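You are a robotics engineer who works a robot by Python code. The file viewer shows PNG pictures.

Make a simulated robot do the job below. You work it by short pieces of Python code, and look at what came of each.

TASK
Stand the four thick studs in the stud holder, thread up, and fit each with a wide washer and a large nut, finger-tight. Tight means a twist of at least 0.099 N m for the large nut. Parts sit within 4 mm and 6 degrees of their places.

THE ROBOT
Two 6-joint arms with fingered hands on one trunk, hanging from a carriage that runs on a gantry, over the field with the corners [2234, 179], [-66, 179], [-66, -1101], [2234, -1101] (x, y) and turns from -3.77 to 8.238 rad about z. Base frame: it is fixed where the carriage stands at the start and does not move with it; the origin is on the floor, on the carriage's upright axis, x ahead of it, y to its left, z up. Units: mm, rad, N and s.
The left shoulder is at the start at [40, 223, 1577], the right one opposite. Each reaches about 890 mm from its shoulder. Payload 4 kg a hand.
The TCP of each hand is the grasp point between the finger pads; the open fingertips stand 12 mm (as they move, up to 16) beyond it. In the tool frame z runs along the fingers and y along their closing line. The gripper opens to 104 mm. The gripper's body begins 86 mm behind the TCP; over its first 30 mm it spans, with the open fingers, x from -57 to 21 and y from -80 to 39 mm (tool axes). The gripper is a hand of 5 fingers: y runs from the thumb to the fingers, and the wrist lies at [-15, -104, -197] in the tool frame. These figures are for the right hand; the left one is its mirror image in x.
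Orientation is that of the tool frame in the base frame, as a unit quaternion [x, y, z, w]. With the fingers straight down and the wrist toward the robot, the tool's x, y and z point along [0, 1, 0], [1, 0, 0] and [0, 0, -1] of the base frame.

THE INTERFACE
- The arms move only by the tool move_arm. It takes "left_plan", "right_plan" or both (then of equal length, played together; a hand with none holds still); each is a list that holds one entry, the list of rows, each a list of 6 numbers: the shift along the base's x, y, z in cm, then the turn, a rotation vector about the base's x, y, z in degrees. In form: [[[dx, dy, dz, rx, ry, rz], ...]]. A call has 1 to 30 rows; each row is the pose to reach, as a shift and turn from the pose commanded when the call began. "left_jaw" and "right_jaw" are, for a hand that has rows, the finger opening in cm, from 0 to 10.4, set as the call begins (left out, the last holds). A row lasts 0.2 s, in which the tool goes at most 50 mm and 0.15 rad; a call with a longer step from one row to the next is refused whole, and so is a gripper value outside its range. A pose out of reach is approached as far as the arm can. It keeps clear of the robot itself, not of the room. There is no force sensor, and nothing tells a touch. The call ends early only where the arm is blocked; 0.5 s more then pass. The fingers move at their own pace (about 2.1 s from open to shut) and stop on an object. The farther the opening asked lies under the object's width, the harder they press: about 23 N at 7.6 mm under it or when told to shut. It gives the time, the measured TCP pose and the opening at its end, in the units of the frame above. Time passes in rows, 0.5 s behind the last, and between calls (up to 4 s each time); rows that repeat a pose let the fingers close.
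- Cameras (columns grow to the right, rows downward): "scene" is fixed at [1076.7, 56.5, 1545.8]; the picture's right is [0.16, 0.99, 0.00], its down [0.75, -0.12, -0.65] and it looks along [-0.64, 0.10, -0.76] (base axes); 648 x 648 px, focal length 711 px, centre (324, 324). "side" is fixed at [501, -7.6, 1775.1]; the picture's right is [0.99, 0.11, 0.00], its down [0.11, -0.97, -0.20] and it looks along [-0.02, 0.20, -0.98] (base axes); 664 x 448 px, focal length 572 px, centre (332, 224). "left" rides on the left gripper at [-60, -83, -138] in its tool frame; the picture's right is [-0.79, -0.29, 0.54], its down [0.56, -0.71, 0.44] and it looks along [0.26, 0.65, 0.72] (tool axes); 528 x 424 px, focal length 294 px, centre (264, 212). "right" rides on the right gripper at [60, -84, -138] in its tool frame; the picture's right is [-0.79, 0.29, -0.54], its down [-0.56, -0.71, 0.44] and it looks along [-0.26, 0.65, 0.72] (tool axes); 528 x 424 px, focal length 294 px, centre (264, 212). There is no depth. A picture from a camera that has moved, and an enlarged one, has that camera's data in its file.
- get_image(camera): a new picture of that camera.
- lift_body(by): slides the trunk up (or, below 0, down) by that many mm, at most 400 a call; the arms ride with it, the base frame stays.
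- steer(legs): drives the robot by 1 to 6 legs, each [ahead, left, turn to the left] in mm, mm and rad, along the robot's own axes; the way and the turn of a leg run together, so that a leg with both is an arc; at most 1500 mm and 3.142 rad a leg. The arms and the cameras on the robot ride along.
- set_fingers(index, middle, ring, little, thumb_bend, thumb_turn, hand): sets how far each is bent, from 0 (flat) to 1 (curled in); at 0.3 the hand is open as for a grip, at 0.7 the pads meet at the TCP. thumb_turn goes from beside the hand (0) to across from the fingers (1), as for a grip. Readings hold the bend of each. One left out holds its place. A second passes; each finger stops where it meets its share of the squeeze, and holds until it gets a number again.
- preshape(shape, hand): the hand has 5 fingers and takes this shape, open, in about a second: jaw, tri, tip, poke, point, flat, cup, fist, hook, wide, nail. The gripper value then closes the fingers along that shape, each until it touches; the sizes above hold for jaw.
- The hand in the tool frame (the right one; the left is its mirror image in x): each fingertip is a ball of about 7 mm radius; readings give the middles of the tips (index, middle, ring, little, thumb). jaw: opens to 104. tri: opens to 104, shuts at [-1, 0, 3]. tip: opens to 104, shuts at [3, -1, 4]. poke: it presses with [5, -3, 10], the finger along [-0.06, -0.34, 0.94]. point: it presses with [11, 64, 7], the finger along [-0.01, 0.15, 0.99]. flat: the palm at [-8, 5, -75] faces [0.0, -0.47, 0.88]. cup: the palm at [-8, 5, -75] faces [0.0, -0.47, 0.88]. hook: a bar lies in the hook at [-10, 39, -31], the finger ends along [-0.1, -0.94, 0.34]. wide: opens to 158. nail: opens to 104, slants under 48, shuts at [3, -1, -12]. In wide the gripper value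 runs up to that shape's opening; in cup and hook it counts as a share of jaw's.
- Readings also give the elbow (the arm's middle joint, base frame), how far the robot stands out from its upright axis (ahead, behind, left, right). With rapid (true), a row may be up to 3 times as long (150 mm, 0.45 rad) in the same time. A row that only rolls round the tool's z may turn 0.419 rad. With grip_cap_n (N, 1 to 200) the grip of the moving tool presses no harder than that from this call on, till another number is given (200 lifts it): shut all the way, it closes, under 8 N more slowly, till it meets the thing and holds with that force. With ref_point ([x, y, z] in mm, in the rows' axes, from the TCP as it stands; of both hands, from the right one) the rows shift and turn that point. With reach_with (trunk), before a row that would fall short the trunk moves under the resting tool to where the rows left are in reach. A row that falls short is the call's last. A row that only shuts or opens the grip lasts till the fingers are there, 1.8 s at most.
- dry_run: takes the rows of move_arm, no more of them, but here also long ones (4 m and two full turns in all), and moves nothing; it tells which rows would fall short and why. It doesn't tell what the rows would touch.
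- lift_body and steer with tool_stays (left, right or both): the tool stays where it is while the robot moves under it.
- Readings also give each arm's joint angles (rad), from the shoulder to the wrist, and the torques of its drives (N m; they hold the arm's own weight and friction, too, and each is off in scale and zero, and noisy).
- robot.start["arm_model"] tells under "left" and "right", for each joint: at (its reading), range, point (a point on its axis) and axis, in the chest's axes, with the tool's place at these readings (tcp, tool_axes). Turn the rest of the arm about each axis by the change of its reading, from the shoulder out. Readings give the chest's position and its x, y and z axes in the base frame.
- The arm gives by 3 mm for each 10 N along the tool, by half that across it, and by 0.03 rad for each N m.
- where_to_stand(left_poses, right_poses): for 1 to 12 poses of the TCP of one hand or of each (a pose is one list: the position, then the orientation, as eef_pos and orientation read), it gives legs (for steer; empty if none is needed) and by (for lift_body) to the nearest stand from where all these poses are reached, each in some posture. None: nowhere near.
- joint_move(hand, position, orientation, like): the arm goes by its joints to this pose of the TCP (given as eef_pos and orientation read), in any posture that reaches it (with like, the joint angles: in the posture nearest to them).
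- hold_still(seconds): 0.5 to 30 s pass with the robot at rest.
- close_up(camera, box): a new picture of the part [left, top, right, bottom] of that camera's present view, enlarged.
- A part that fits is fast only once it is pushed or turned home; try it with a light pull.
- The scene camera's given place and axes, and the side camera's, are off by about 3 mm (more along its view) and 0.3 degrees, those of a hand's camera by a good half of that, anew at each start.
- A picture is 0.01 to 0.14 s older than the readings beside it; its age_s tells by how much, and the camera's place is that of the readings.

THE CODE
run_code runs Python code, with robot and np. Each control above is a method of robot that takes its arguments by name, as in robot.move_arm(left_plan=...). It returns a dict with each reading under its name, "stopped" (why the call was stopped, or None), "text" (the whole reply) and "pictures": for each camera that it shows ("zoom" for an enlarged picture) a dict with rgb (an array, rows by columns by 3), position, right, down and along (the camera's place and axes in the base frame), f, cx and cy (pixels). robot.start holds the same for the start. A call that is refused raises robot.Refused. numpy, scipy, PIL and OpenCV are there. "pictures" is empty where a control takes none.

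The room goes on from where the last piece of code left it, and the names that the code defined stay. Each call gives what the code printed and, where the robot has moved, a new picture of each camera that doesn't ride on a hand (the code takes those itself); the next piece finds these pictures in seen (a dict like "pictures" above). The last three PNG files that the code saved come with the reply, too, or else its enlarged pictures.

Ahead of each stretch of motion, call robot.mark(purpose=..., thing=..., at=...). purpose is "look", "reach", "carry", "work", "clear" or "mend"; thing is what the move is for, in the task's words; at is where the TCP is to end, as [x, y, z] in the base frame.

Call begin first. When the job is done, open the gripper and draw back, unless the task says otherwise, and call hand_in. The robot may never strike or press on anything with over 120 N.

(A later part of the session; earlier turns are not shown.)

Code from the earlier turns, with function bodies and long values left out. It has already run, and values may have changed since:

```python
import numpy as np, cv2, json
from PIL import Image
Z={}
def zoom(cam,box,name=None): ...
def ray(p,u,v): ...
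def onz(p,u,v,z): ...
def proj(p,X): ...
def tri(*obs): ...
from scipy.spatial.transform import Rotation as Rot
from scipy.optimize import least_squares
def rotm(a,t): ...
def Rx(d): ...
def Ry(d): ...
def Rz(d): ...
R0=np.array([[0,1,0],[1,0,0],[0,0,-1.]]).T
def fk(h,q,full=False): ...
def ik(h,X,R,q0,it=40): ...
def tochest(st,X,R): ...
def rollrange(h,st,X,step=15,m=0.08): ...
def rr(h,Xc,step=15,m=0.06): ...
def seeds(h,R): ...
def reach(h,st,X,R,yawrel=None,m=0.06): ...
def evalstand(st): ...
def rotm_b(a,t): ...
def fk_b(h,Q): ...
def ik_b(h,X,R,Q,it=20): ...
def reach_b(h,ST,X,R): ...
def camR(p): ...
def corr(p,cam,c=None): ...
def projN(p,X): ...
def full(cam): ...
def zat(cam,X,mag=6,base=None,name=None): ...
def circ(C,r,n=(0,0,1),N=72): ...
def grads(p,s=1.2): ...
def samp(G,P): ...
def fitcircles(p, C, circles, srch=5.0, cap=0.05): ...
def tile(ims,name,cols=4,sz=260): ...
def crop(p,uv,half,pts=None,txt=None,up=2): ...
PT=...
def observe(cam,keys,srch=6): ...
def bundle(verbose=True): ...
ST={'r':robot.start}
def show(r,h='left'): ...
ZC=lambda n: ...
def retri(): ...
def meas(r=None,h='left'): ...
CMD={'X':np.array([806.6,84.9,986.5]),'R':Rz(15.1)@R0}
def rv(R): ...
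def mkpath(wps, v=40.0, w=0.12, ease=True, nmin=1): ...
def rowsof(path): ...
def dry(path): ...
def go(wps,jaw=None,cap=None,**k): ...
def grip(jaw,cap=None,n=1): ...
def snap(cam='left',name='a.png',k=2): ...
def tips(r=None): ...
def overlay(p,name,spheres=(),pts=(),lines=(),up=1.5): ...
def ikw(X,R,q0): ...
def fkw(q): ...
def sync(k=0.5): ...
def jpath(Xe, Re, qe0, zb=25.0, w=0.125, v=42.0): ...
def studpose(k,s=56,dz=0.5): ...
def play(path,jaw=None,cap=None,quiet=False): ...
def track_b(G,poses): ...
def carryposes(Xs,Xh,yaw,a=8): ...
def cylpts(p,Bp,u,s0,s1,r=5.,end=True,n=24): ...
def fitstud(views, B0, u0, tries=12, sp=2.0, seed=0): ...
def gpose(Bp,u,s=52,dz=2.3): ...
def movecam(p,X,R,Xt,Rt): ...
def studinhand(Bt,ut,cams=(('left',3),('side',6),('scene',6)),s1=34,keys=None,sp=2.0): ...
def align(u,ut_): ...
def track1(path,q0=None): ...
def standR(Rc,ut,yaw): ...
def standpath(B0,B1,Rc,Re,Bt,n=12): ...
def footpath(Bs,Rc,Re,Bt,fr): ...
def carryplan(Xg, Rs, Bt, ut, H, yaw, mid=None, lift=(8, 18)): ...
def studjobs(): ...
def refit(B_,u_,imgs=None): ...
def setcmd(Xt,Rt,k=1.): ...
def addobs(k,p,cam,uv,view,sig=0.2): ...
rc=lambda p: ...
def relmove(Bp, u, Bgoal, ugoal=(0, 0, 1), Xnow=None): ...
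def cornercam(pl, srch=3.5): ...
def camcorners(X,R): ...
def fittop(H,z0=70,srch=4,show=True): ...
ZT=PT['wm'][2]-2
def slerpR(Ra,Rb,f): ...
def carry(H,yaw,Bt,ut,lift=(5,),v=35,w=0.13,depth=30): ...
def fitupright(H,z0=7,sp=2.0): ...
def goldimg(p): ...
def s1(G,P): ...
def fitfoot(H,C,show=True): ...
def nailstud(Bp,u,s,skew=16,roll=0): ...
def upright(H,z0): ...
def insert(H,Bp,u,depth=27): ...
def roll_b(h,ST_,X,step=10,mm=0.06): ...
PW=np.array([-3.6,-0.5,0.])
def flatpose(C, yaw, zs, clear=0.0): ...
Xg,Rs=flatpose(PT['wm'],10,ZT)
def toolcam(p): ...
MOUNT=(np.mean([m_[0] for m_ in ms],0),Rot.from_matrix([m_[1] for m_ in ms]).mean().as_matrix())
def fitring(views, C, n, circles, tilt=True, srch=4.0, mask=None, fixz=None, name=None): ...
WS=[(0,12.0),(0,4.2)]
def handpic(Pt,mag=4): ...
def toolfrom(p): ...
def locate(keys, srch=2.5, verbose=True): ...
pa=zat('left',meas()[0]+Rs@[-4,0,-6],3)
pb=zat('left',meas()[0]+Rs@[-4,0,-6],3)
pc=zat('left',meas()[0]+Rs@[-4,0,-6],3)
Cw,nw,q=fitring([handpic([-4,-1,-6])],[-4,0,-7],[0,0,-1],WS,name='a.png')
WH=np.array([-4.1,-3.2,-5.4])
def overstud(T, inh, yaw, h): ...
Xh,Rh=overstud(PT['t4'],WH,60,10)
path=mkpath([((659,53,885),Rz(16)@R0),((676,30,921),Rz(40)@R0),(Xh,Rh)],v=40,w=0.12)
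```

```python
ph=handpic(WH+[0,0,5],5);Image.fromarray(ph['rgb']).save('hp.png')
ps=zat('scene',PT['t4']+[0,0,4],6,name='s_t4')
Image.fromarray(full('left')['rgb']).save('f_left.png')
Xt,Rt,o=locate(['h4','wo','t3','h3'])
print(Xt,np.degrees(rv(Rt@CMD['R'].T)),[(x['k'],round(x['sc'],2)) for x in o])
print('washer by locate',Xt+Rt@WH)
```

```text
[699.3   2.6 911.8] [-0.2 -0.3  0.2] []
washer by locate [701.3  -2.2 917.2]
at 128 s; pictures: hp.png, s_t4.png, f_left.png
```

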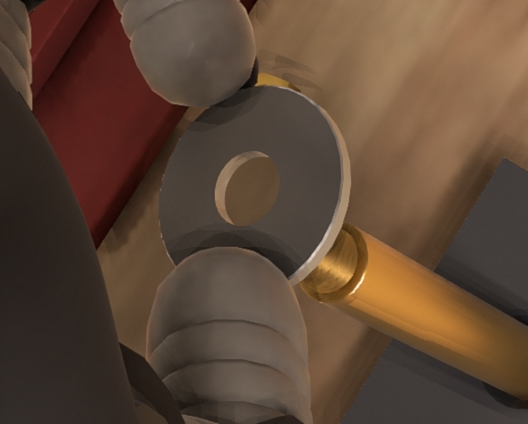

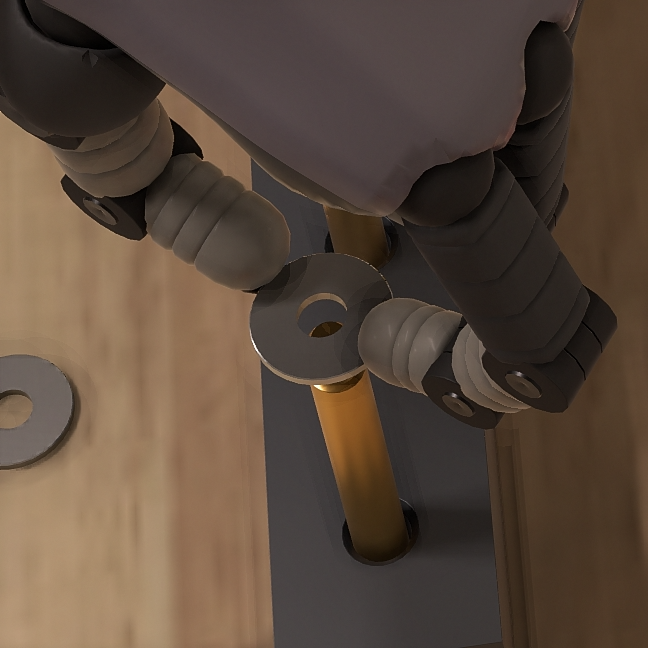

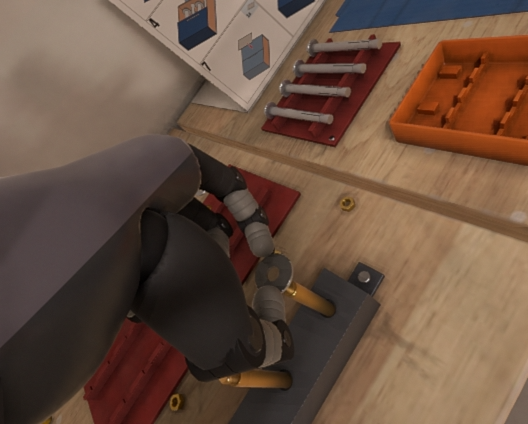

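```python
def studmodel(p,T,dzs=(-10,-45)):
    # silhouette of the shaft and near arc of the shoulder; points and image normals
    T=np.array(T,float);v=p['position']-T;v[2]=0;v/=np.linalg.norm(v);a=np.array([-v[1],v[0],0])
    P=[];N=[]
    for s in(-1,1):
        Q=T+s*5*a+np.linspace(dzs[0]-2,dzs[1],24)[:,None]*np.array([0,0,1.]);U=projN(p,Q);t=U[-1]-U[0];t/=np.linalg.norm(t);P.append(U);N.append(np.tile([t[1],-t[0]],(len(U),1)))
    th=np.linspace(-1.2,1.2,24);Q=T+[0,0,-10.0]+5*(np.cos(th)[:,None]*v+np.sin(th)[:,None]*a);U=projN(p,Q);t=np.gradient(U,axis=0);t/=np.linalg.norm(t,axis=1)[:,None]
    P.append(U);N.append(np.c_[t[:,1],-t[:,0]])
    return np.vstack(P),np.vstack(N)
def fitshaft(p,T,srch=3.):
    # image shift of the stud's model; gives the pixel of the shoulder's centre
    P,N=studmodel(p,T);ppm=p['f']/((np.array(T)-p['position'])@p['along']);s0=np.zeros(2)
    for sg,rad,stp in((2.0,srch*ppm,1.5),(1.0,2.5,0.25)):
        gx,gy=grads(p,sg);a=np.arange(-rad,rad+1e-6,stp);SS=np.stack(np.meshgrid(a,a),-1).reshape(-1,2)+s0;Q=P[None]+SS[:,None]
        e=np.linalg.norm(samp(gx,Q)*N[None,:,0:1]+samp(gy,Q)*N[None,:,1:2],axis=-1);sc=np.tanh(e/(0.15*(2/sg))).mean(1);s0=SS[sc.argmax()]
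    return proj(p,np.array(T)+[0,0,-10])+s0,sc.max(),P+s0
def worldcam(q,X,R):
    p=dict(q);p['position']=X+R@q['position']
    for k in('right','down','along'): p[k]=R@q[k]
    return p
def washoffset(T,WH,name='off.png'):
    X,R=toolfrom(full('left'));ph=handpic(WH+[0,0,7],5);ps=zat('scene',np.array(T)+[0,0,0],6)
    wh,nh,qh=fitring([ph],WH,[0,0,-1],WS,srch=1.5,fixz=1)
    pw=worldcam(ph,X,R);W0=X+R@wh
    uvs,scs,Ps=fitcircles(ps,W0,WS,3.);uvh,sch,Ph=fitshaft(pw,T)
    uvt,sct,Pt_=fitshaft(ps,T,1.)
    S=np.array(T)+[0,0,-10]
    def res(x):
        p2=dict(pw);p2['position']=pw['position']+x
        k1=((S-pw['position'])@pw['along'])/pw['f'];k2=((S-ps['position'])@ps['along'])/ps['f']
        return np.r_[(proj(p2,S)-uvh)*k1/0.15,(proj(ps,W0+x)-uvs)*k2/0.15,x/1.2]
    s=least_squares(res,np.zeros(3));W=W0+s.x
    k2=((S-ps['position'])@ps['along'])/ps['f']
    print('in hand',wh,'tilt',np.round(np.degrees(np.arccos(abs((R@nh)[2]))),1),'q',round(qh,2),'sc',np.round([scs,sch,sct],2),'stud shift in scene mm',np.round((uvt-proj(ps,S))*k2,2),'corr',np.round(s.x,2),'res',np.round(s.fun[:4]*0.15,2))
    tile([crop(ph,proj(ph,wh+[0,0,6]),170,np.vstack([Ph,projN(ph,np.vstack([circ(wh,12,nh,36),circ(wh,4.2,nh,18)]))]),up=2),crop(ps,uvs+[0,30],130,np.vstack([Ps[::2],Pt_]),up=2)],name,cols=2,sz=520)
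    return W-np.array(T),wh
d,wh=washoffset(PT['t4'],WH);print(np.round(d,2))
for k,X in dict(A=(709.6,87.4,803),B=(791.5,49,803),C=(537,98,803),D=(712,219,812)).items():
    zat('scene',X,6,name=None) 
    Z['s_'+k]=zat('scene',X,6);Z['d_'+k]=zat('side',X,6)
NUT=dict(A=np.array((709.6,87.4,803)),B=np.array((791.5,49,803)),C=np.array((537,98,803.)),D=np.array((712,219,812.)))
tile([crop(Z[c+'_'+k],proj(Z[c+'_'+k],NUT[k]),Z[c+'_'+k]['f']/((NUT[k]-Z[c+'_'+k]['position'])@Z[c+'_'+k]['along'])*18,None,c+k,up=3) for c in 'sd' for k in 'ABCD'],'nuts.png',cols=4,sz=260)
```

```text
in hand [-4.1 -3.1 -5.4] tilt 1.7 q 0.74 sc [0.8 0.6 0.7] stud shift in scene mm [0.1 0.1] corr [ 0.8 -0.4  0.2] res [-0. -0.  0. -0.]
[ 2.6  0.4 11.6]
at 128 s; pictures: off.png, nuts.png
```

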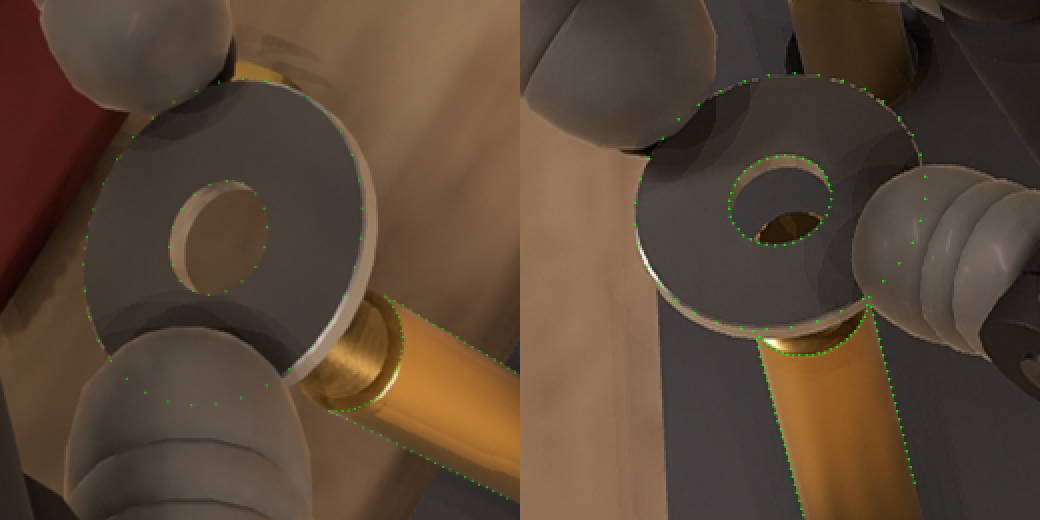

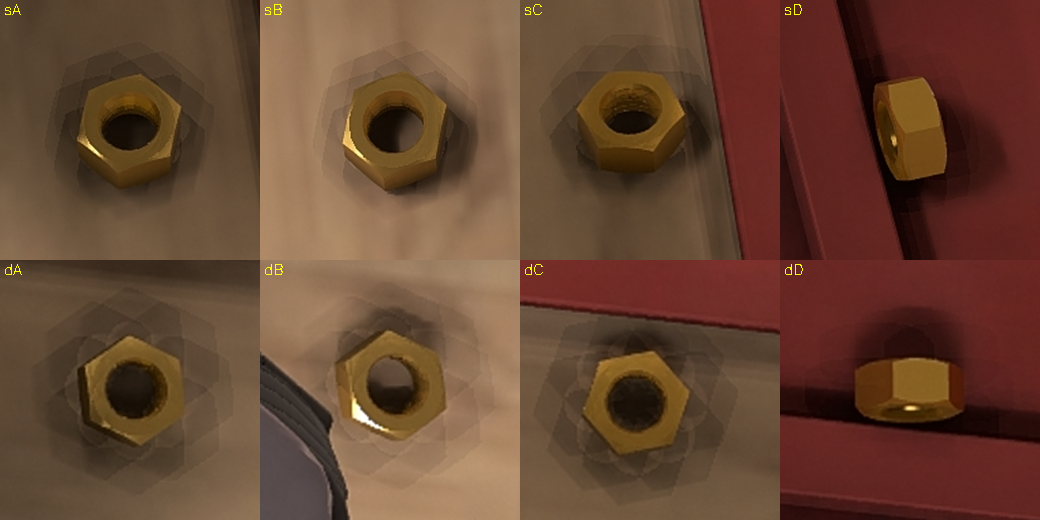

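```python
r=go([(CMD['X']+[-2.6,-0.4,-8.0],CMD['R'])],v=5)
```

```text
t 128.9 pos [695.7   1.5 901. ] err [ 0.7 -0.  -1.5] rot err [-0.06, -0.22, 0.09] w 15.8 J [-0.159, 0.033, 0.0, 1.756, -0.539, -1.286, 1.131] chest z 1431.3
at 129 s; pictures: scene, side
```

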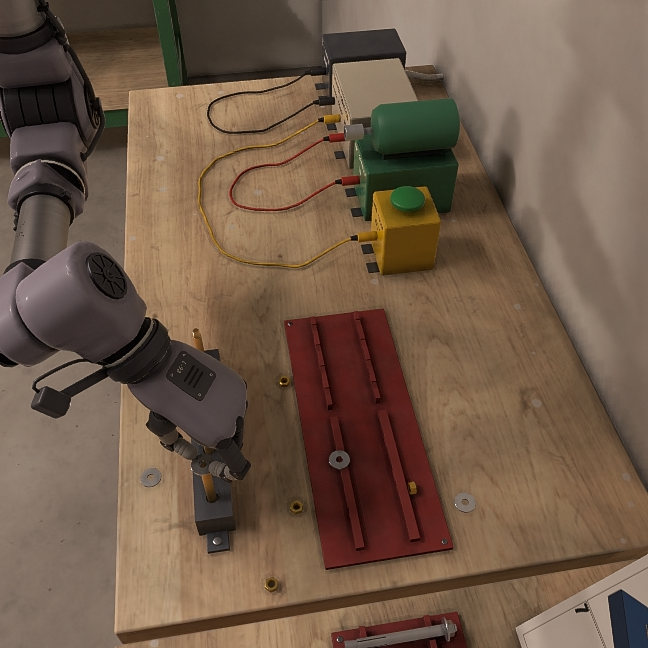

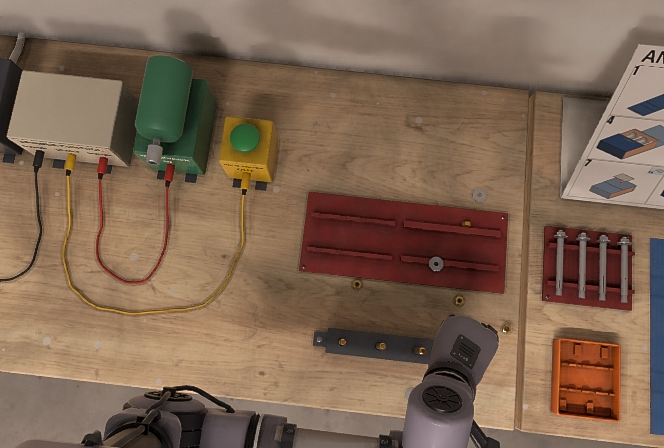

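```python
d,wh=washoffset(PT['t4'],WH);print(np.round(d,2))
```

```text
in hand [-4.2 -3.1 -5.4] tilt 2.2 q 0.77 sc [0.8 0.4 0.5] stud shift in scene mm [0.3 0.6] corr [ 0.3 -0.6  1.8] res [-0.5  0.1  0.2 -0.4]
[ 0.  -0.3  2.9]
at 129 s; pictures: off.png
```

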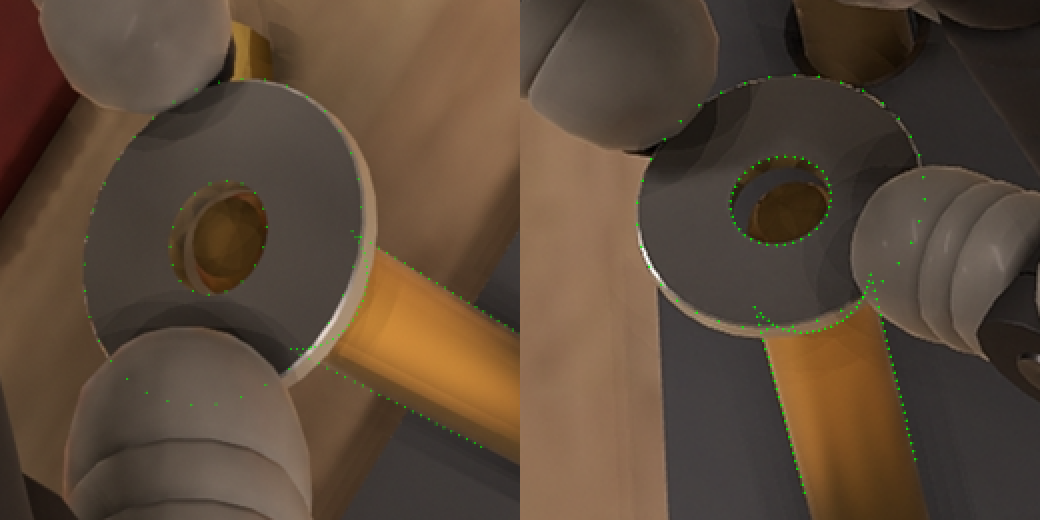

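```python
r=go([(CMD['X']+[0,0.4,-2.5],CMD['R']),(CMD['X']+[0,0.4,-7.5],CMD['R'])],v=4)
ph=handpic(WH+[0,0,5],5);Image.fromarray(ph['rgb']).save('hp.png')
ps=zat('scene',PT['t4'],6,name='s_t4')
```

```text
t 129.7 pos [696.    2.2 895.3] err [1.  0.3 0.3] rot err [-0.06, -0.22, 0.09] w 15.8 J [-0.162, 0.035, 0.0, 1.737, -0.543, -1.267, 1.143] chest z 1431.3
at 130 s; pictures: scene, side, hp.png, s_t4.png
```

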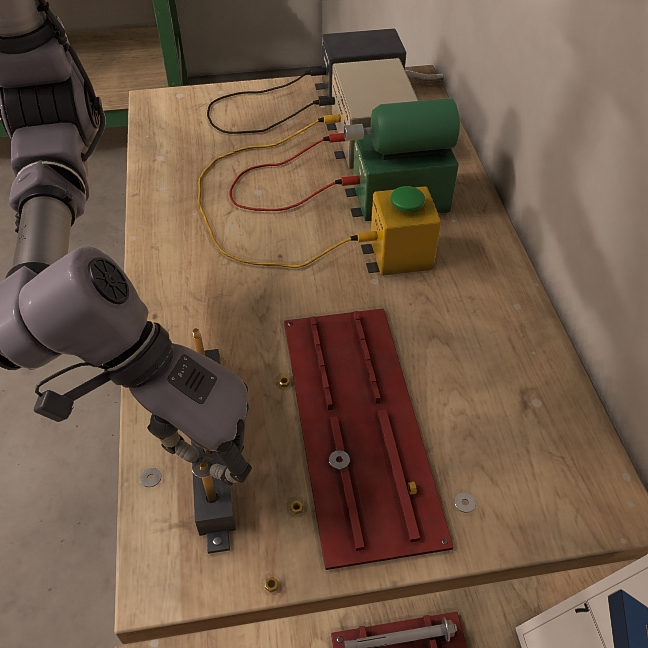

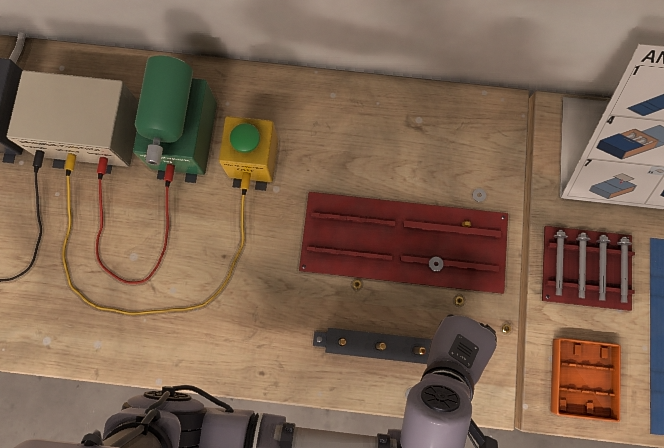

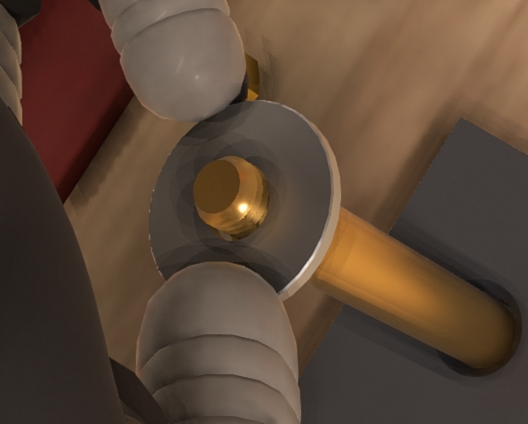

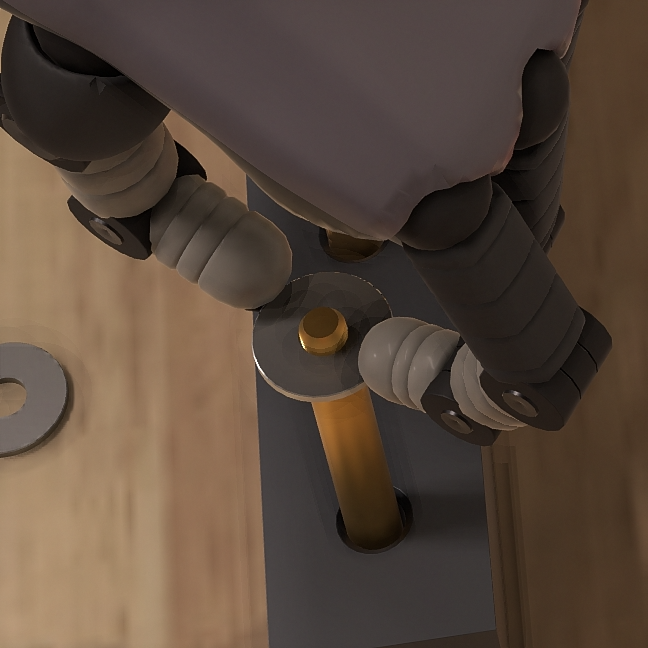

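```python
robot.mark(purpose='clear',thing='wide washer',at=[float(a) for a in CMD['X']+[0,3,22]])
X0=CMD['X'].copy()
r=play([(X0+[0,0,-1.5],CMD['R']),(X0+[0,0,-2],CMD['R'])],jaw=34)
zat('scene',PT['t4'],6,name='s_t4')
Xg,Rg=flatpose(PT['wr'],11,813.4)
path=mkpath([(X0+[0,1,24],CMD['R']),((684,70,916),Rz(40)@R0),(Xg+[0,-8,48],Rz(14)@R0),(Xg+[0,0,18],Rg)],v=40,w=0.12)
print(Xg,len(path),track1(path)[0]);dry(path)
robot.mark(purpose='reach',thing='wide washer',at=[float(a) for a in Xg])
r=play(path)
```

```text
t 130.6 pos [695.    1.4 893.3] err [-0.  -0.5  0.3] rot err [-0.06, -0.22, 0.09] w 30.7 J [-0.162, 0.035, 0.0, 1.73, -0.545, -1.262, 1.147] chest z 1431.3
[664.4 147.5 810.7] 10 0.23906777998035775
DRY every row is in reach
left fingertips at the last pose, as now bent (base frame): [[687.0, 143.0, 840.0], [659.0, 156.0, 880.0], [653.0, 171.0, 887.0], [647.0, 186.0, 893.0], [640.0, 142.0, 840.0]]
t 133.1 pos [666.9 147.1 829.2] err [ 2.5 -0.4  0.5] rot err [-0.06, -0.25, 0.03] w 34.3 J [-0.326, 0.607, 0.0, 1.503, 0.456, -0.55, 0.26] chest z 1431.4
at 133 s; pictures: scene, side, s_t4.png
```

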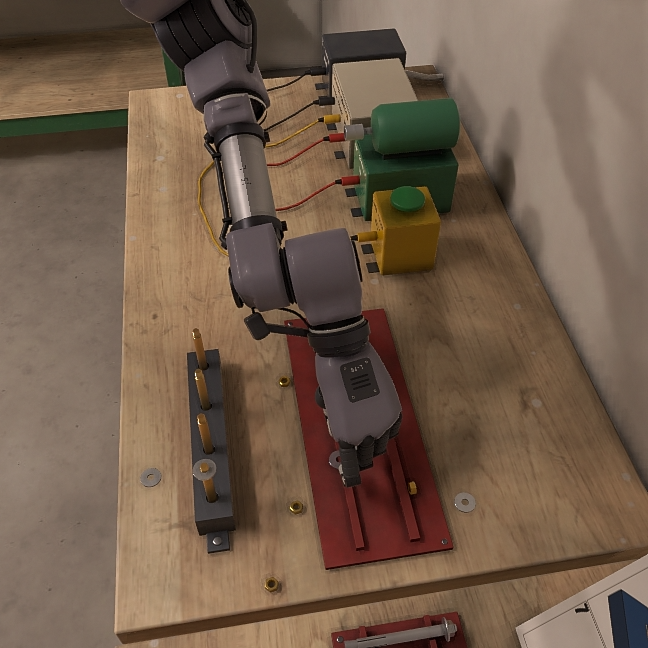

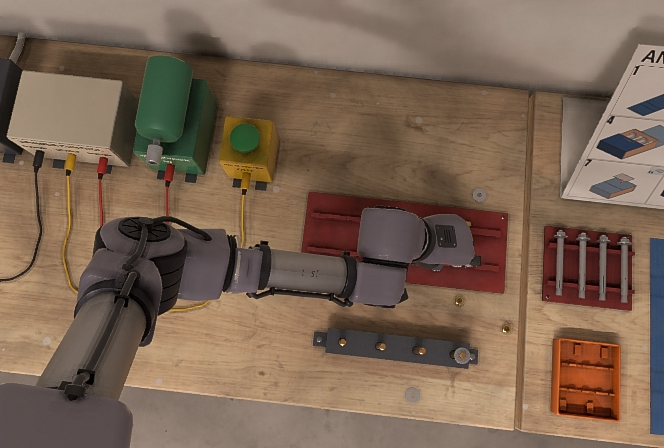

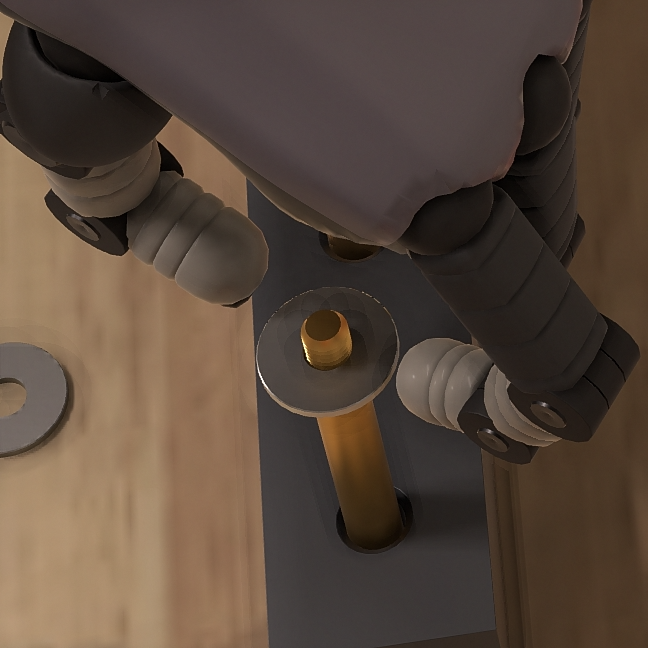

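```python
def washintool(C,name='wt.png',srch=3):
    X,R=toolfrom(full('left'));c=R.T@(np.array(C)-X);ph=handpic(c,3.5)
    w,n,q=fitring([ph],c,R.T@[0,0,1.],WS,tilt=False,srch=srch,name=name)
    # keep the ray, take the height from the reading
    o=ph['position'];ww=o+(w-o)*(c[2]-o[2])/(w[2]-o[2])
    print('expected',c,'free fit',w,'on the height',ww,'q',round(q,2));return ww,w,X,R
ww,w,X,R=washintool(PT['wr'])
Xt,Rt,o=locate(['wr','h4','h3','t3'])
print(X,Xt,Rt.T@(PT['wr']-Xt))
Image.fromarray(full('left')['rgb']).save('f_left.png')
C4,n4,q4=fitring([zat('scene',PT['t4']-[0,0,8],6),zat('side',PT['t4']-[0,0,8],6)],PT['t4']-[0,0,8],[0,0,1],[(0,12.)],srch=2,name='w4.png');print(C4,n4,q4)
```

```text
expected [-4.8 -2.9 12.5] free fit [-3.6 -3.4 13.2] on the height [-3.9 -3.8 12.5] q 0.65
located with ['wr'] shift [ 1.1 -0.8  0.1] cost 1.7
[666.4 149.1 827.9] [667.5 148.4 827.9] [-3.8 -3.8 12.5]
[699.6  -3.  897.1] [0.1 0.  1. ] 0.7083333333333334
at 133 s; pictures: wt.png, f_left.png, w4.png
```

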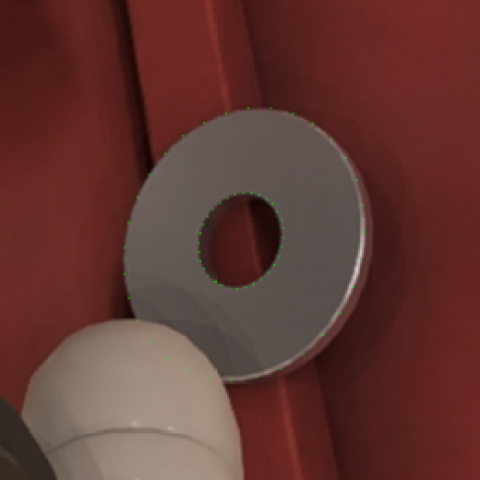

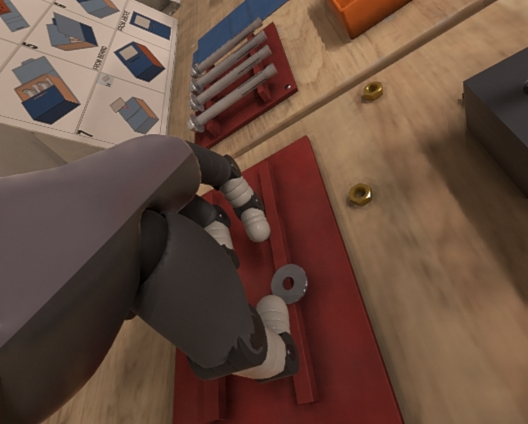

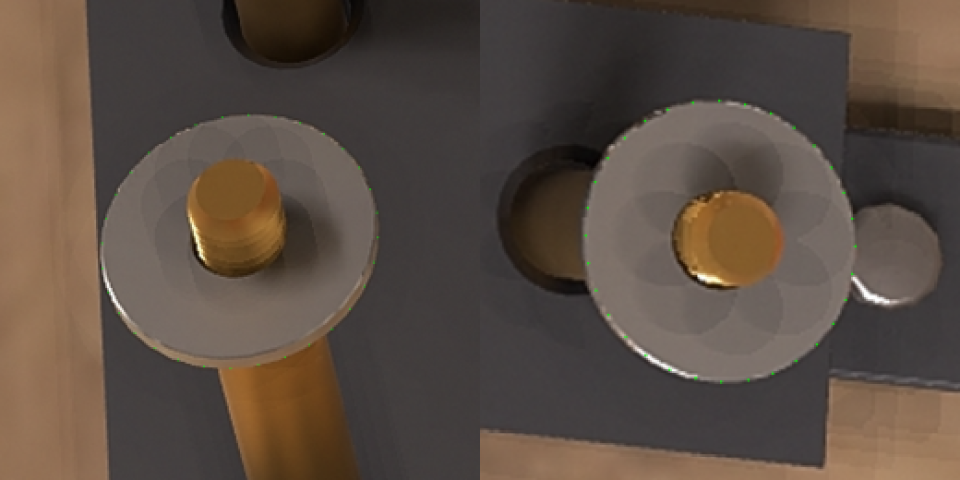

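```python
r=go([(Xg+[-1.6,-0.5,7],Rg),(Xg+[-1.6,-0.5,-2.6],Rg)],v=8)
ww,w,X,R=washintool(PT['wr'])
print(X,tips())
```

```text
t 134.3 pos [663.1 146.7 810.1] err [ 0.3 -0.3  2. ] rot err [-0.06, -0.25, 0.12] w 34.2 J [-0.302, 0.569, 0.0, 1.433, 0.466, -0.511, 0.204] chest z 1431.4
expected [-3.8  0.9 -6.2] free fit [-3.5  0.6 -6.5] on the height [-3.4  0.8 -6.2] q 0.66
[663.  147.3 809.2] [[686.9 143.1 822.3]
 [656.5 155.7 856.5]
 [651.4 171.2 865.8]
 [644.9 185.6 872. ]
 [638.9 141.9 824. ]]
at 134 s; pictures: scene, side, wt.png
```

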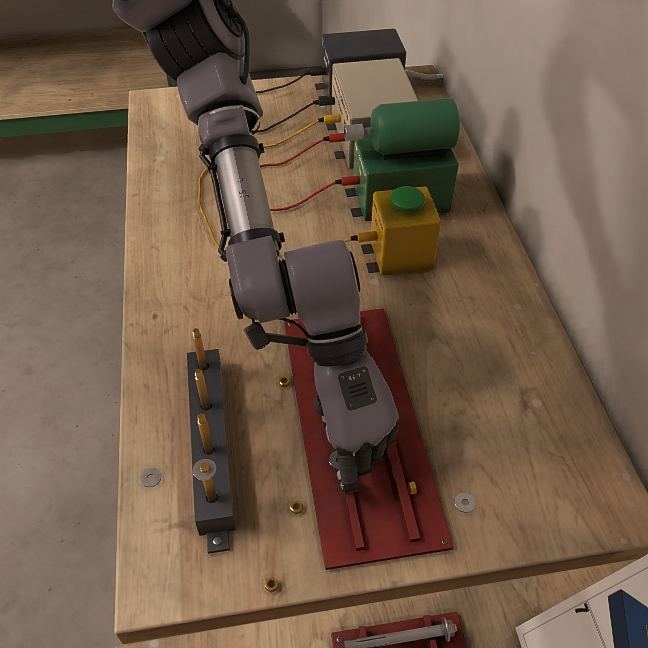

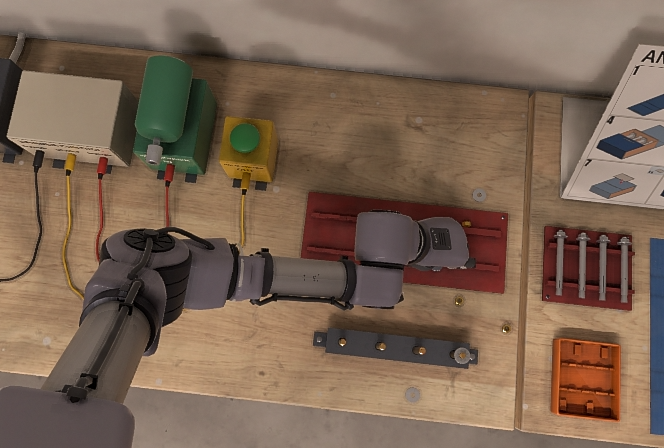

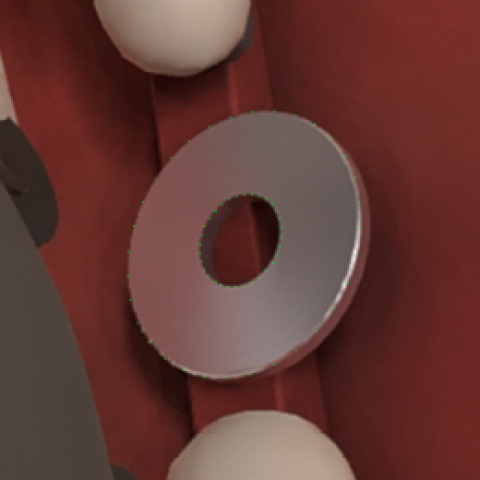

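```python
r=grip(0,cap=5)
robot.mark(purpose='carry',thing='wide washer',at=[float(a) for a in overstud(PT['t3'],WH,60,-6)[0]])
r=play([(CMD['X']+[0,0,8],CMD['R']),(CMD['X']+[0,0,16],CMD['R'])])
ph=handpic(WH,4);wh,nh,qh=fitring([ph],WH,[0,0,-1],WS,srch=3,name='wt.png');print(wh,nh,qh)
```

```text
t 135.0 pos [662.8 147.  808.6] err [0.  0.  0.5] rot err [-0.07, -0.09, 0.12] w 23.4 J [-0.302, 0.571, 0.0, 1.433, 0.468, -0.513, 0.204] chest z 1431.4
t 136.1 pos [663.9 146.2 823.7] err [ 1.1 -0.8 -0.4] rot err [-0.07, -0.09, 0.12] w 15.8 J [-0.328, 0.595, 0.0, 1.492, 0.447, -0.541, 0.258] chest z 1431.3
[-3.4 -2.9 -5.8] [-0.  0. -1.] 0.6041666666666666
at 136 s; pictures: scene, side, wt.png
```

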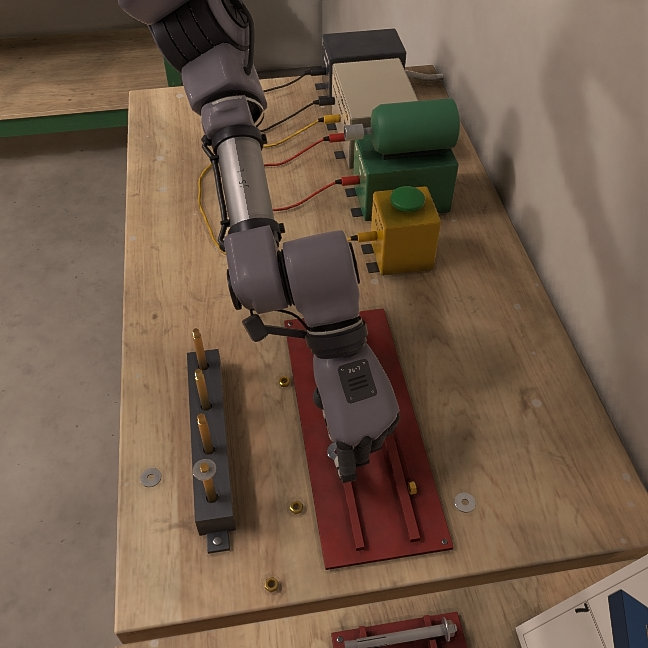

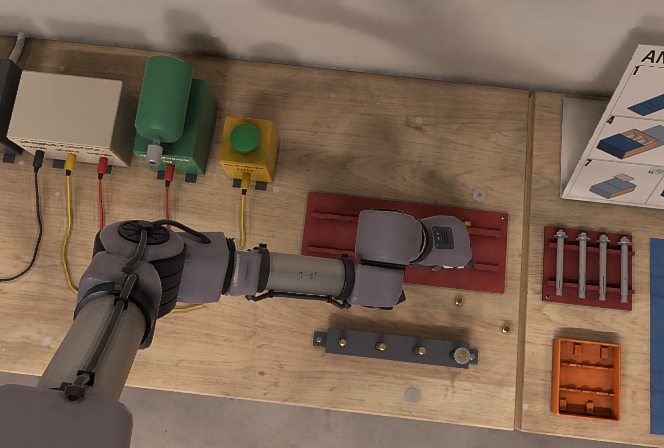

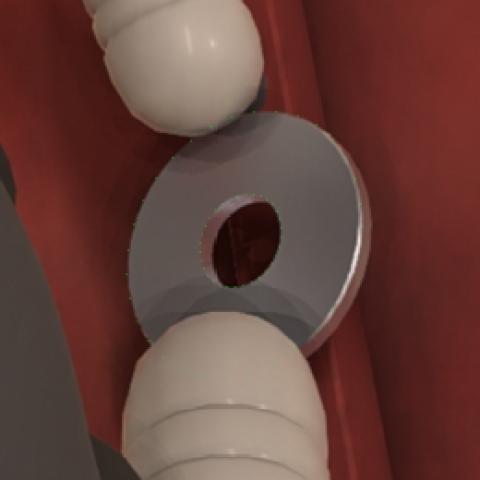

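```python
WH=wh.copy()
Xh,Rh=overstud(PT['t3'],WH,56,10);Xh=Xh+[-2,0,0]
path=mkpath([((660,118,880),Rz(22)@R0),((648,62,919),Rz(38)@R0),(Xh+[1,12,8],Rz(53)@R0),(Xh,Rh)],v=40,w=0.12)
print(Xh,len(path),track1(path)[0]);dry(path)
r=play(path)
```

```text
[636.5   1.6 910. ] 8 0.2599030115944243
DRY every row is in reach
left fingertips at the last pose, as now bent (base frame): [[650.0, 8.0, 921.0], [626.0, 4.0, 964.0], [610.0, 11.0, 972.0], [596.0, 16.0, 977.0], [626.0, -15.0, 923.0]]
t 138.1 pos [637.4   1.2 909.5] err [ 0.9 -0.4 -0.5] rot err [0.01, -0.36, 0.17] w 15.7 J [-0.356, 0.058, 0.0, 1.941, -0.51, -1.244, 1.091] chest z 1431.4
at 138 s; pictures: scene, side
```

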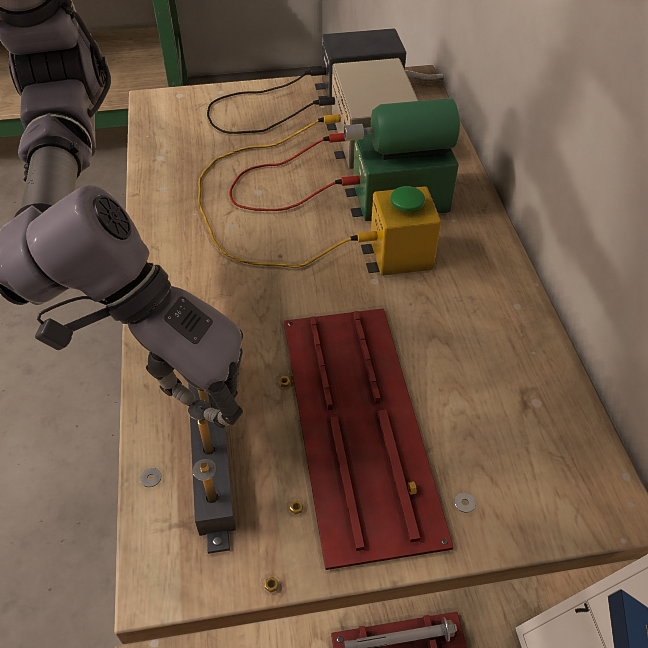

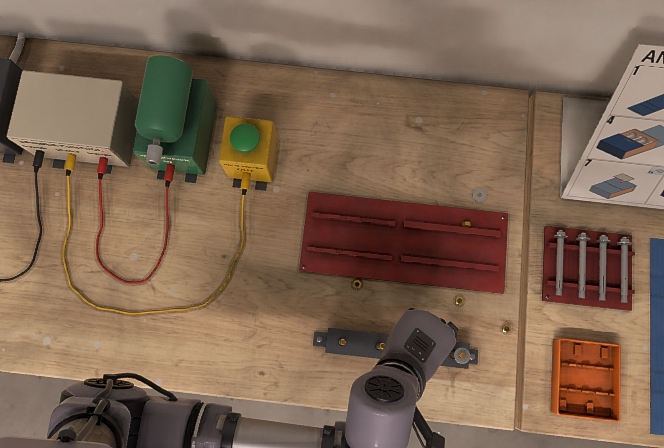

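```python
d,wh=washoffset(PT['t3'],WH);print(np.round(d,2))
```

```text
in hand [-3.2 -3.  -5.8] tilt 1.6 q 0.75 sc [0.8 0.4 0.8] stud shift in scene mm [0.1 0.1] corr [0.4 0.2 0.8] res [ 0. -0.  0.  0.]
[-1.6 -0.2  9.9]
at 138 s; pictures: off.png
```

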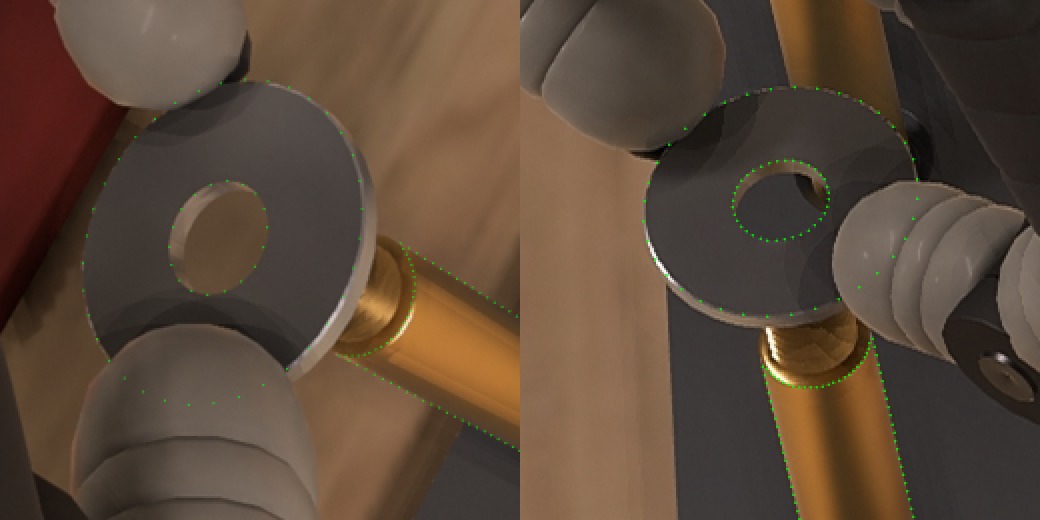

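```python
r=go([(CMD['X']+[1.6,0.2,-6.5],CMD['R'])],v=4)
```

```text
t 138.9 pos [638.    1.8 903.6] err [-0.1 -0.   0.1] rot err [0.01, -0.36, 0.03] w 14.9 J [-0.353, 0.059, 0.0, 1.916, -0.51, -1.227, 1.101] chest z 1431.3
at 139 s; pictures: scene, side
```

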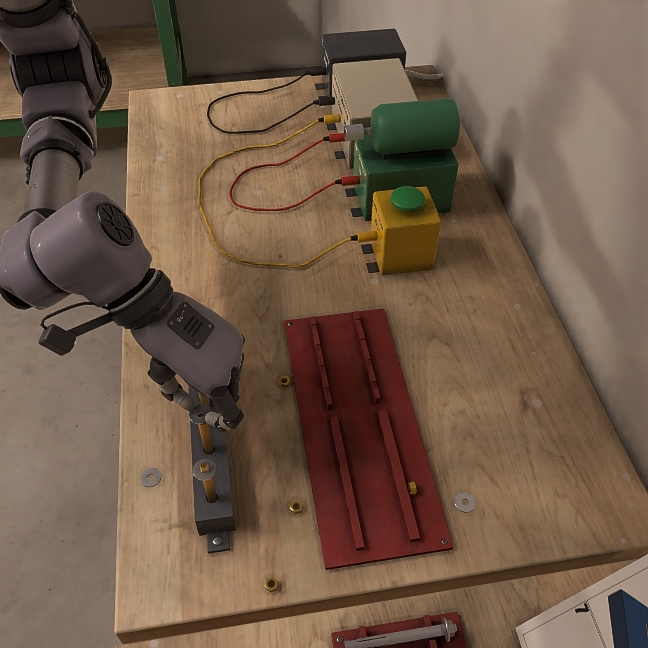

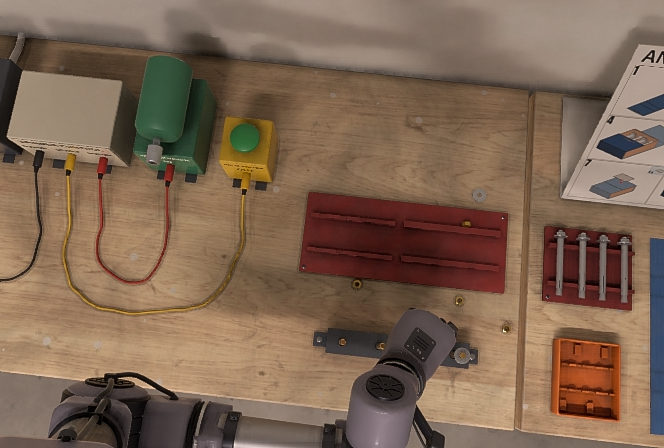

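```python
def tipoffset(T,WH,circles=None,rh=4.2,name='off.png'):
    circles=circles or WS
    T=np.array(T);X,R=toolfrom(full('left'));ph=handpic(WH+[0,0,2],6);ps=zat('scene',T,6)
    wh,nh,qh=fitring([ph],WH,[0,0,-1],circles,srch=1.5,fixz=1)
    pw=worldcam(ph,X,R);W0=X+R@wh
    uvs,scs,Ps=fitcircles(ps,W0,circles,3.)
    # the tip's circle in the hand picture, only inside the hole
    hole=projN(pw,circ(W0,rh-0.3)).astype(np.float32);P=projN(pw,circ(T,3.05));t=np.roll(P,-1,0)-np.roll(P,1,0);N=np.c_[t[:,1],-t[:,0]];N/=np.linalg.norm(N,axis=1)[:,None]
    m=np.zeros(ph['rgb'].shape[:2],np.uint8);cv2.fillPoly(m,[hole.astype(np.int32)],1);gx,gy=grads(pw,1.2);gx=gx*m[...,None];gy=gy*m[...,None]
    k=pw['f']/((T-pw['position'])@pw['along']);a=np.arange(-2.5*k,2.5*k,0.5);SS=np.stack(np.meshgrid(a,a),-1).reshape(-1,2);Q=P[None]+SS[:,None]
    e=np.linalg.norm(samp(gx,Q)*N[None,:,0:1]+samp(gy,Q)*N[None,:,1:2],axis=-1);sc=np.tanh(e/0.08).mean(1);s0=SS[sc.argmax()];uvh=proj(pw,T)+s0
    k2=ps['f']/((T-ps['position'])@ps['along'])
    def res(x):
        p2=dict(pw);p2['position']=pw['position']+x
        return np.r_[(proj(p2,T)-uvh)/k/0.15,(proj(ps,W0+x)-uvs)/k2/0.15,x/1.2]
    s=least_squares(res,np.zeros(3));W=W0+s.x
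    print('in hand',wh,'sc',np.round([qh,scs,sc.max()],2),'corr',np.round(s.x,2),'res',np.round(s.fun[:4]*0.15,2))
    tile([crop(ph,proj(ph,wh),130,np.vstack([(P+s0)[::3],projN(ph,circ(wh,rh,nh,18))]),up=3),crop(ps,uvs,90,np.vstack([Ps[::3],projN(ps,circ(T,3.05,N=24))]),up=3)],name,cols=2,sz=520)
    return W-T,wh
d,wh=tipoffset(PT['t3'],WH);print(np.round(d,2))
```

```text
in hand [-3.9 -4.  -5.8] sc [0.7 0.8 0.5] corr [-0.7 -0.1  0.1] res [-0.1  0.   0.  -0.1]
[-0.4 -0.1  3.1]
at 139 s; pictures: off.png
```

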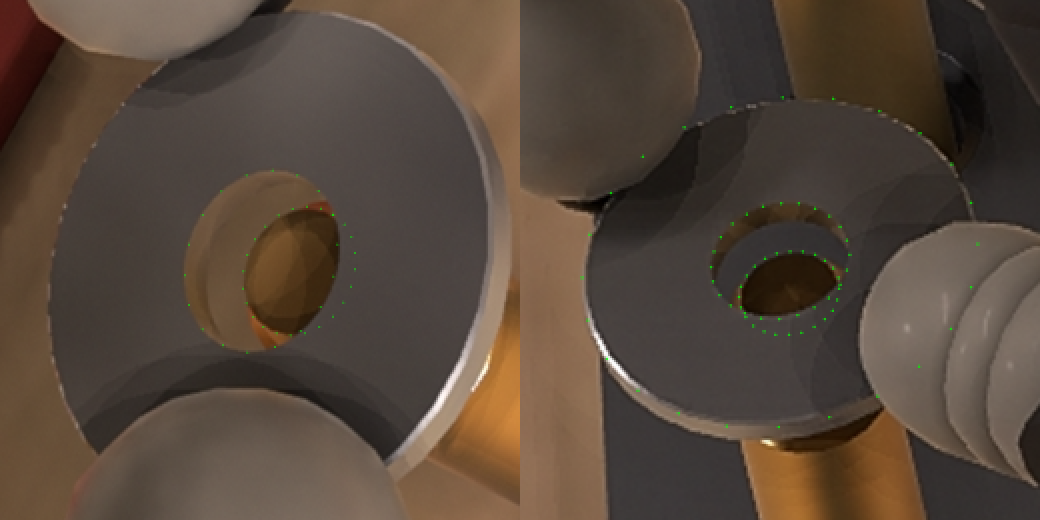

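```python
r=go([(CMD['X']+[0.4,0.1,-3],CMD['R']),(CMD['X']+[0.4,0.1,-8.5],CMD['R'])],v=4)
ph=handpic(WH+[0,0,3],5);ps=zat('scene',PT['t3'],6)
tile([crop(ph,proj(ph,WH),150),crop(ps,proj(ps,PT['t3']),120)],'on.png',cols=2,sz=400)
def tiltR(yaw,t):
    # lean the hand's top toward its index side, about the pinch line
    ax=np.array([-0.2,0.98,0]);R=Rz(yaw)@R0
    c=[R@Rot.from_rotvec(np.radians(s*t)*ax).as_matrix() for s in(1,-1)]
    return min(c,key=lambda Q:(R.T@Q@[0,0,-1.])[0])
Ro=tiltR(-6,12);NAIL=np.array([-3.6,-0.5,-2.7])
Xo=np.array([PT['wo'][0],PT['wo'][1],ZT])-Ro@NAIL
print(Xo,Ro)
for nm,Pt in dict(body1=(57,-50,-100),body2=(57,20,-90),little=(52,30,-30),little2=(58,10,-50),ring=(35,40,-22),mid=(12,40,-18)).items(): print(nm,Xo+Ro@np.array(Pt,float))
```

```text
t 140.0 pos [638.7   2.2 893.1] err [ 0.2  0.3 -1.9] rot err [0.01, -0.36, 0.03] w 14.9 J [-0.346, 0.056, 0.0, 1.881, -0.518, -1.201, 1.114] chest z 1431.3
[645.5 -70.3 797.6] [[ 0.1  1.   0.1]
 [ 1.  -0.1  0.2]
 [ 0.2  0.  -1. ]]
body1 [595.1 -29.2 905. ]
body2 [665.3 -34.8 898.1]
little [678.5 -28.9 838.8]
little2 [657.9 -24.8 858.8]
ring [687.2 -44.9 827.9]
mid [685.2 -66.5 819.3]
at 140 s; pictures: scene, side, on.png
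```

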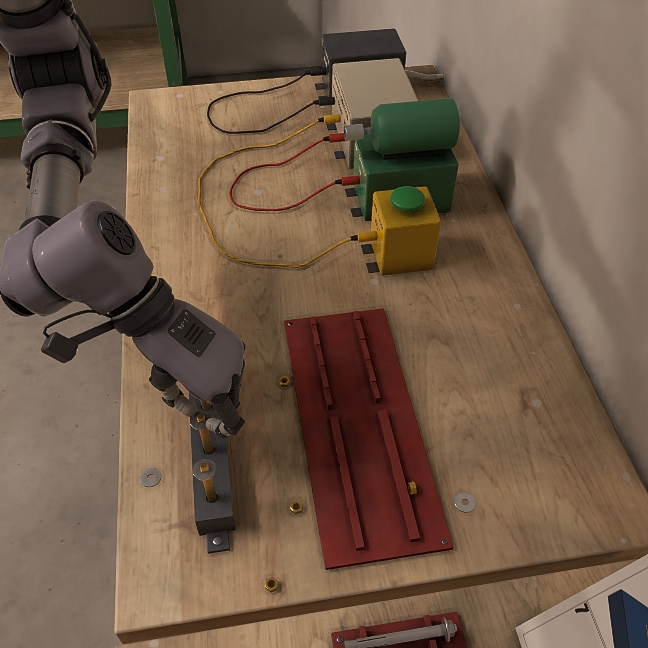

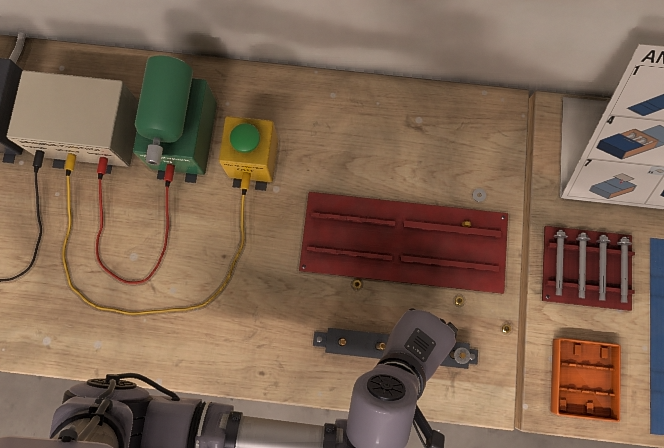

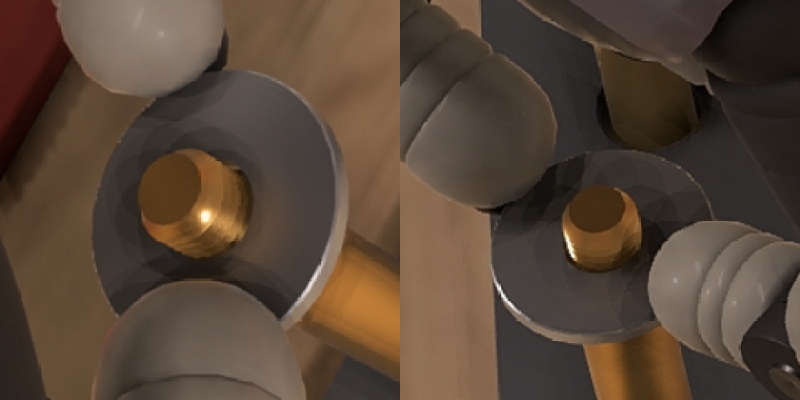

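```python
X0=CMD['X'].copy();Rc=CMD['R'].copy()
Xh=Xo+[0,-1,18]
robot.mark(purpose='clear',thing='wide washer',at=[float(a) for a in X0+[0,0,24]])
r=grip(34)
path=mkpath([(X0+[0,-1,25],Rc),((642,-45,922),tiltR(30,5)),((645,-80,895),tiltR(4,11)),(Xo+[0,-7,50],Ro),(Xh,Ro)],v=40,w=0.12)
print(len(path),track1(path)[0]);dry(path)
for X,R in path: print(np.round(X),[np.round((X+R@np.array(q,float))[1:]).tolist() for q in((52,30,-30),(58,10,-50),(57,-50,-100),(12,40,-18))])
```

```text
t 141.3 pos [638.9   2.2 893.2] err [ 0.4  0.3 -1.8] rot err [0.01, -0.36, 0.03] w 34.3 J [-0.346, 0.056, 0.0, 1.881, -0.518, -1.201, 1.114] chest z 1431.3
12 0.09652241732356738
DRY every row is in reach
left fingertips at the last pose, as now bent (base frame): [[667.0, -84.0, 826.0], [640.0, -71.0, 864.0], [638.0, -57.0, 875.0], [636.0, -42.0, 884.0], [619.0, -73.0, 827.0]]
[639.   1. 916.] [[55.0, 946.0], [42.0, 966.0], [-8.0, 1016.0], [41.0, 934.0]]
[639.  -9. 920.] [[46.0, 952.0], [35.0, 972.0], [-13.0, 1021.0], [29.0, 939.0]]
[640. -21. 921.] [[36.0, 953.0], [26.0, 973.0], [-18.0, 1022.0], [15.0, 940.0]]
[641. -33. 921.] [[25.0, 955.0], [17.0, 975.0], [-23.0, 1024.0], [0.0, 941.0]]
[642. -44. 922.] [[13.0, 957.0], [7.0, 977.0], [-29.0, 1025.0], [-15.0, 942.0]]
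[643. -53. 916.] [[3.0, 952.0], [-2.0, 972.0], [-33.0, 1020.0], [-28.0, 936.0]]
[643. -62. 909.] [[-8.0, 947.0], [-11.0, 967.0], [-37.0, 1014.0], [-41.0, 930.0]]
[644. -70. 902.] [[-19.0, 941.0], [-21.0, 961.0], [-41.0, 1008.0], [-54.0, 924.0]]
[645. -79. 896.] [[-32.0, 936.0], [-31.0, 956.0], [-46.0, 1002.0], [-68.0, 917.0]]
[645. -78. 867.] [[-34.0, 908.0], [-32.0, 927.0], [-40.0, 974.0], [-72.0, 888.0]]
[645. -75. 833.] [[-33.0, 874.0], [-29.0, 894.0], [-33.0, 940.0], [-71.0, 854.0]]
[645. -71. 816.] [[-30.0, 857.0], [-26.0, 877.0], [-30.0, 923.0], [-68.0, 837.0]]
at 141 s; pictures: scene, side
```

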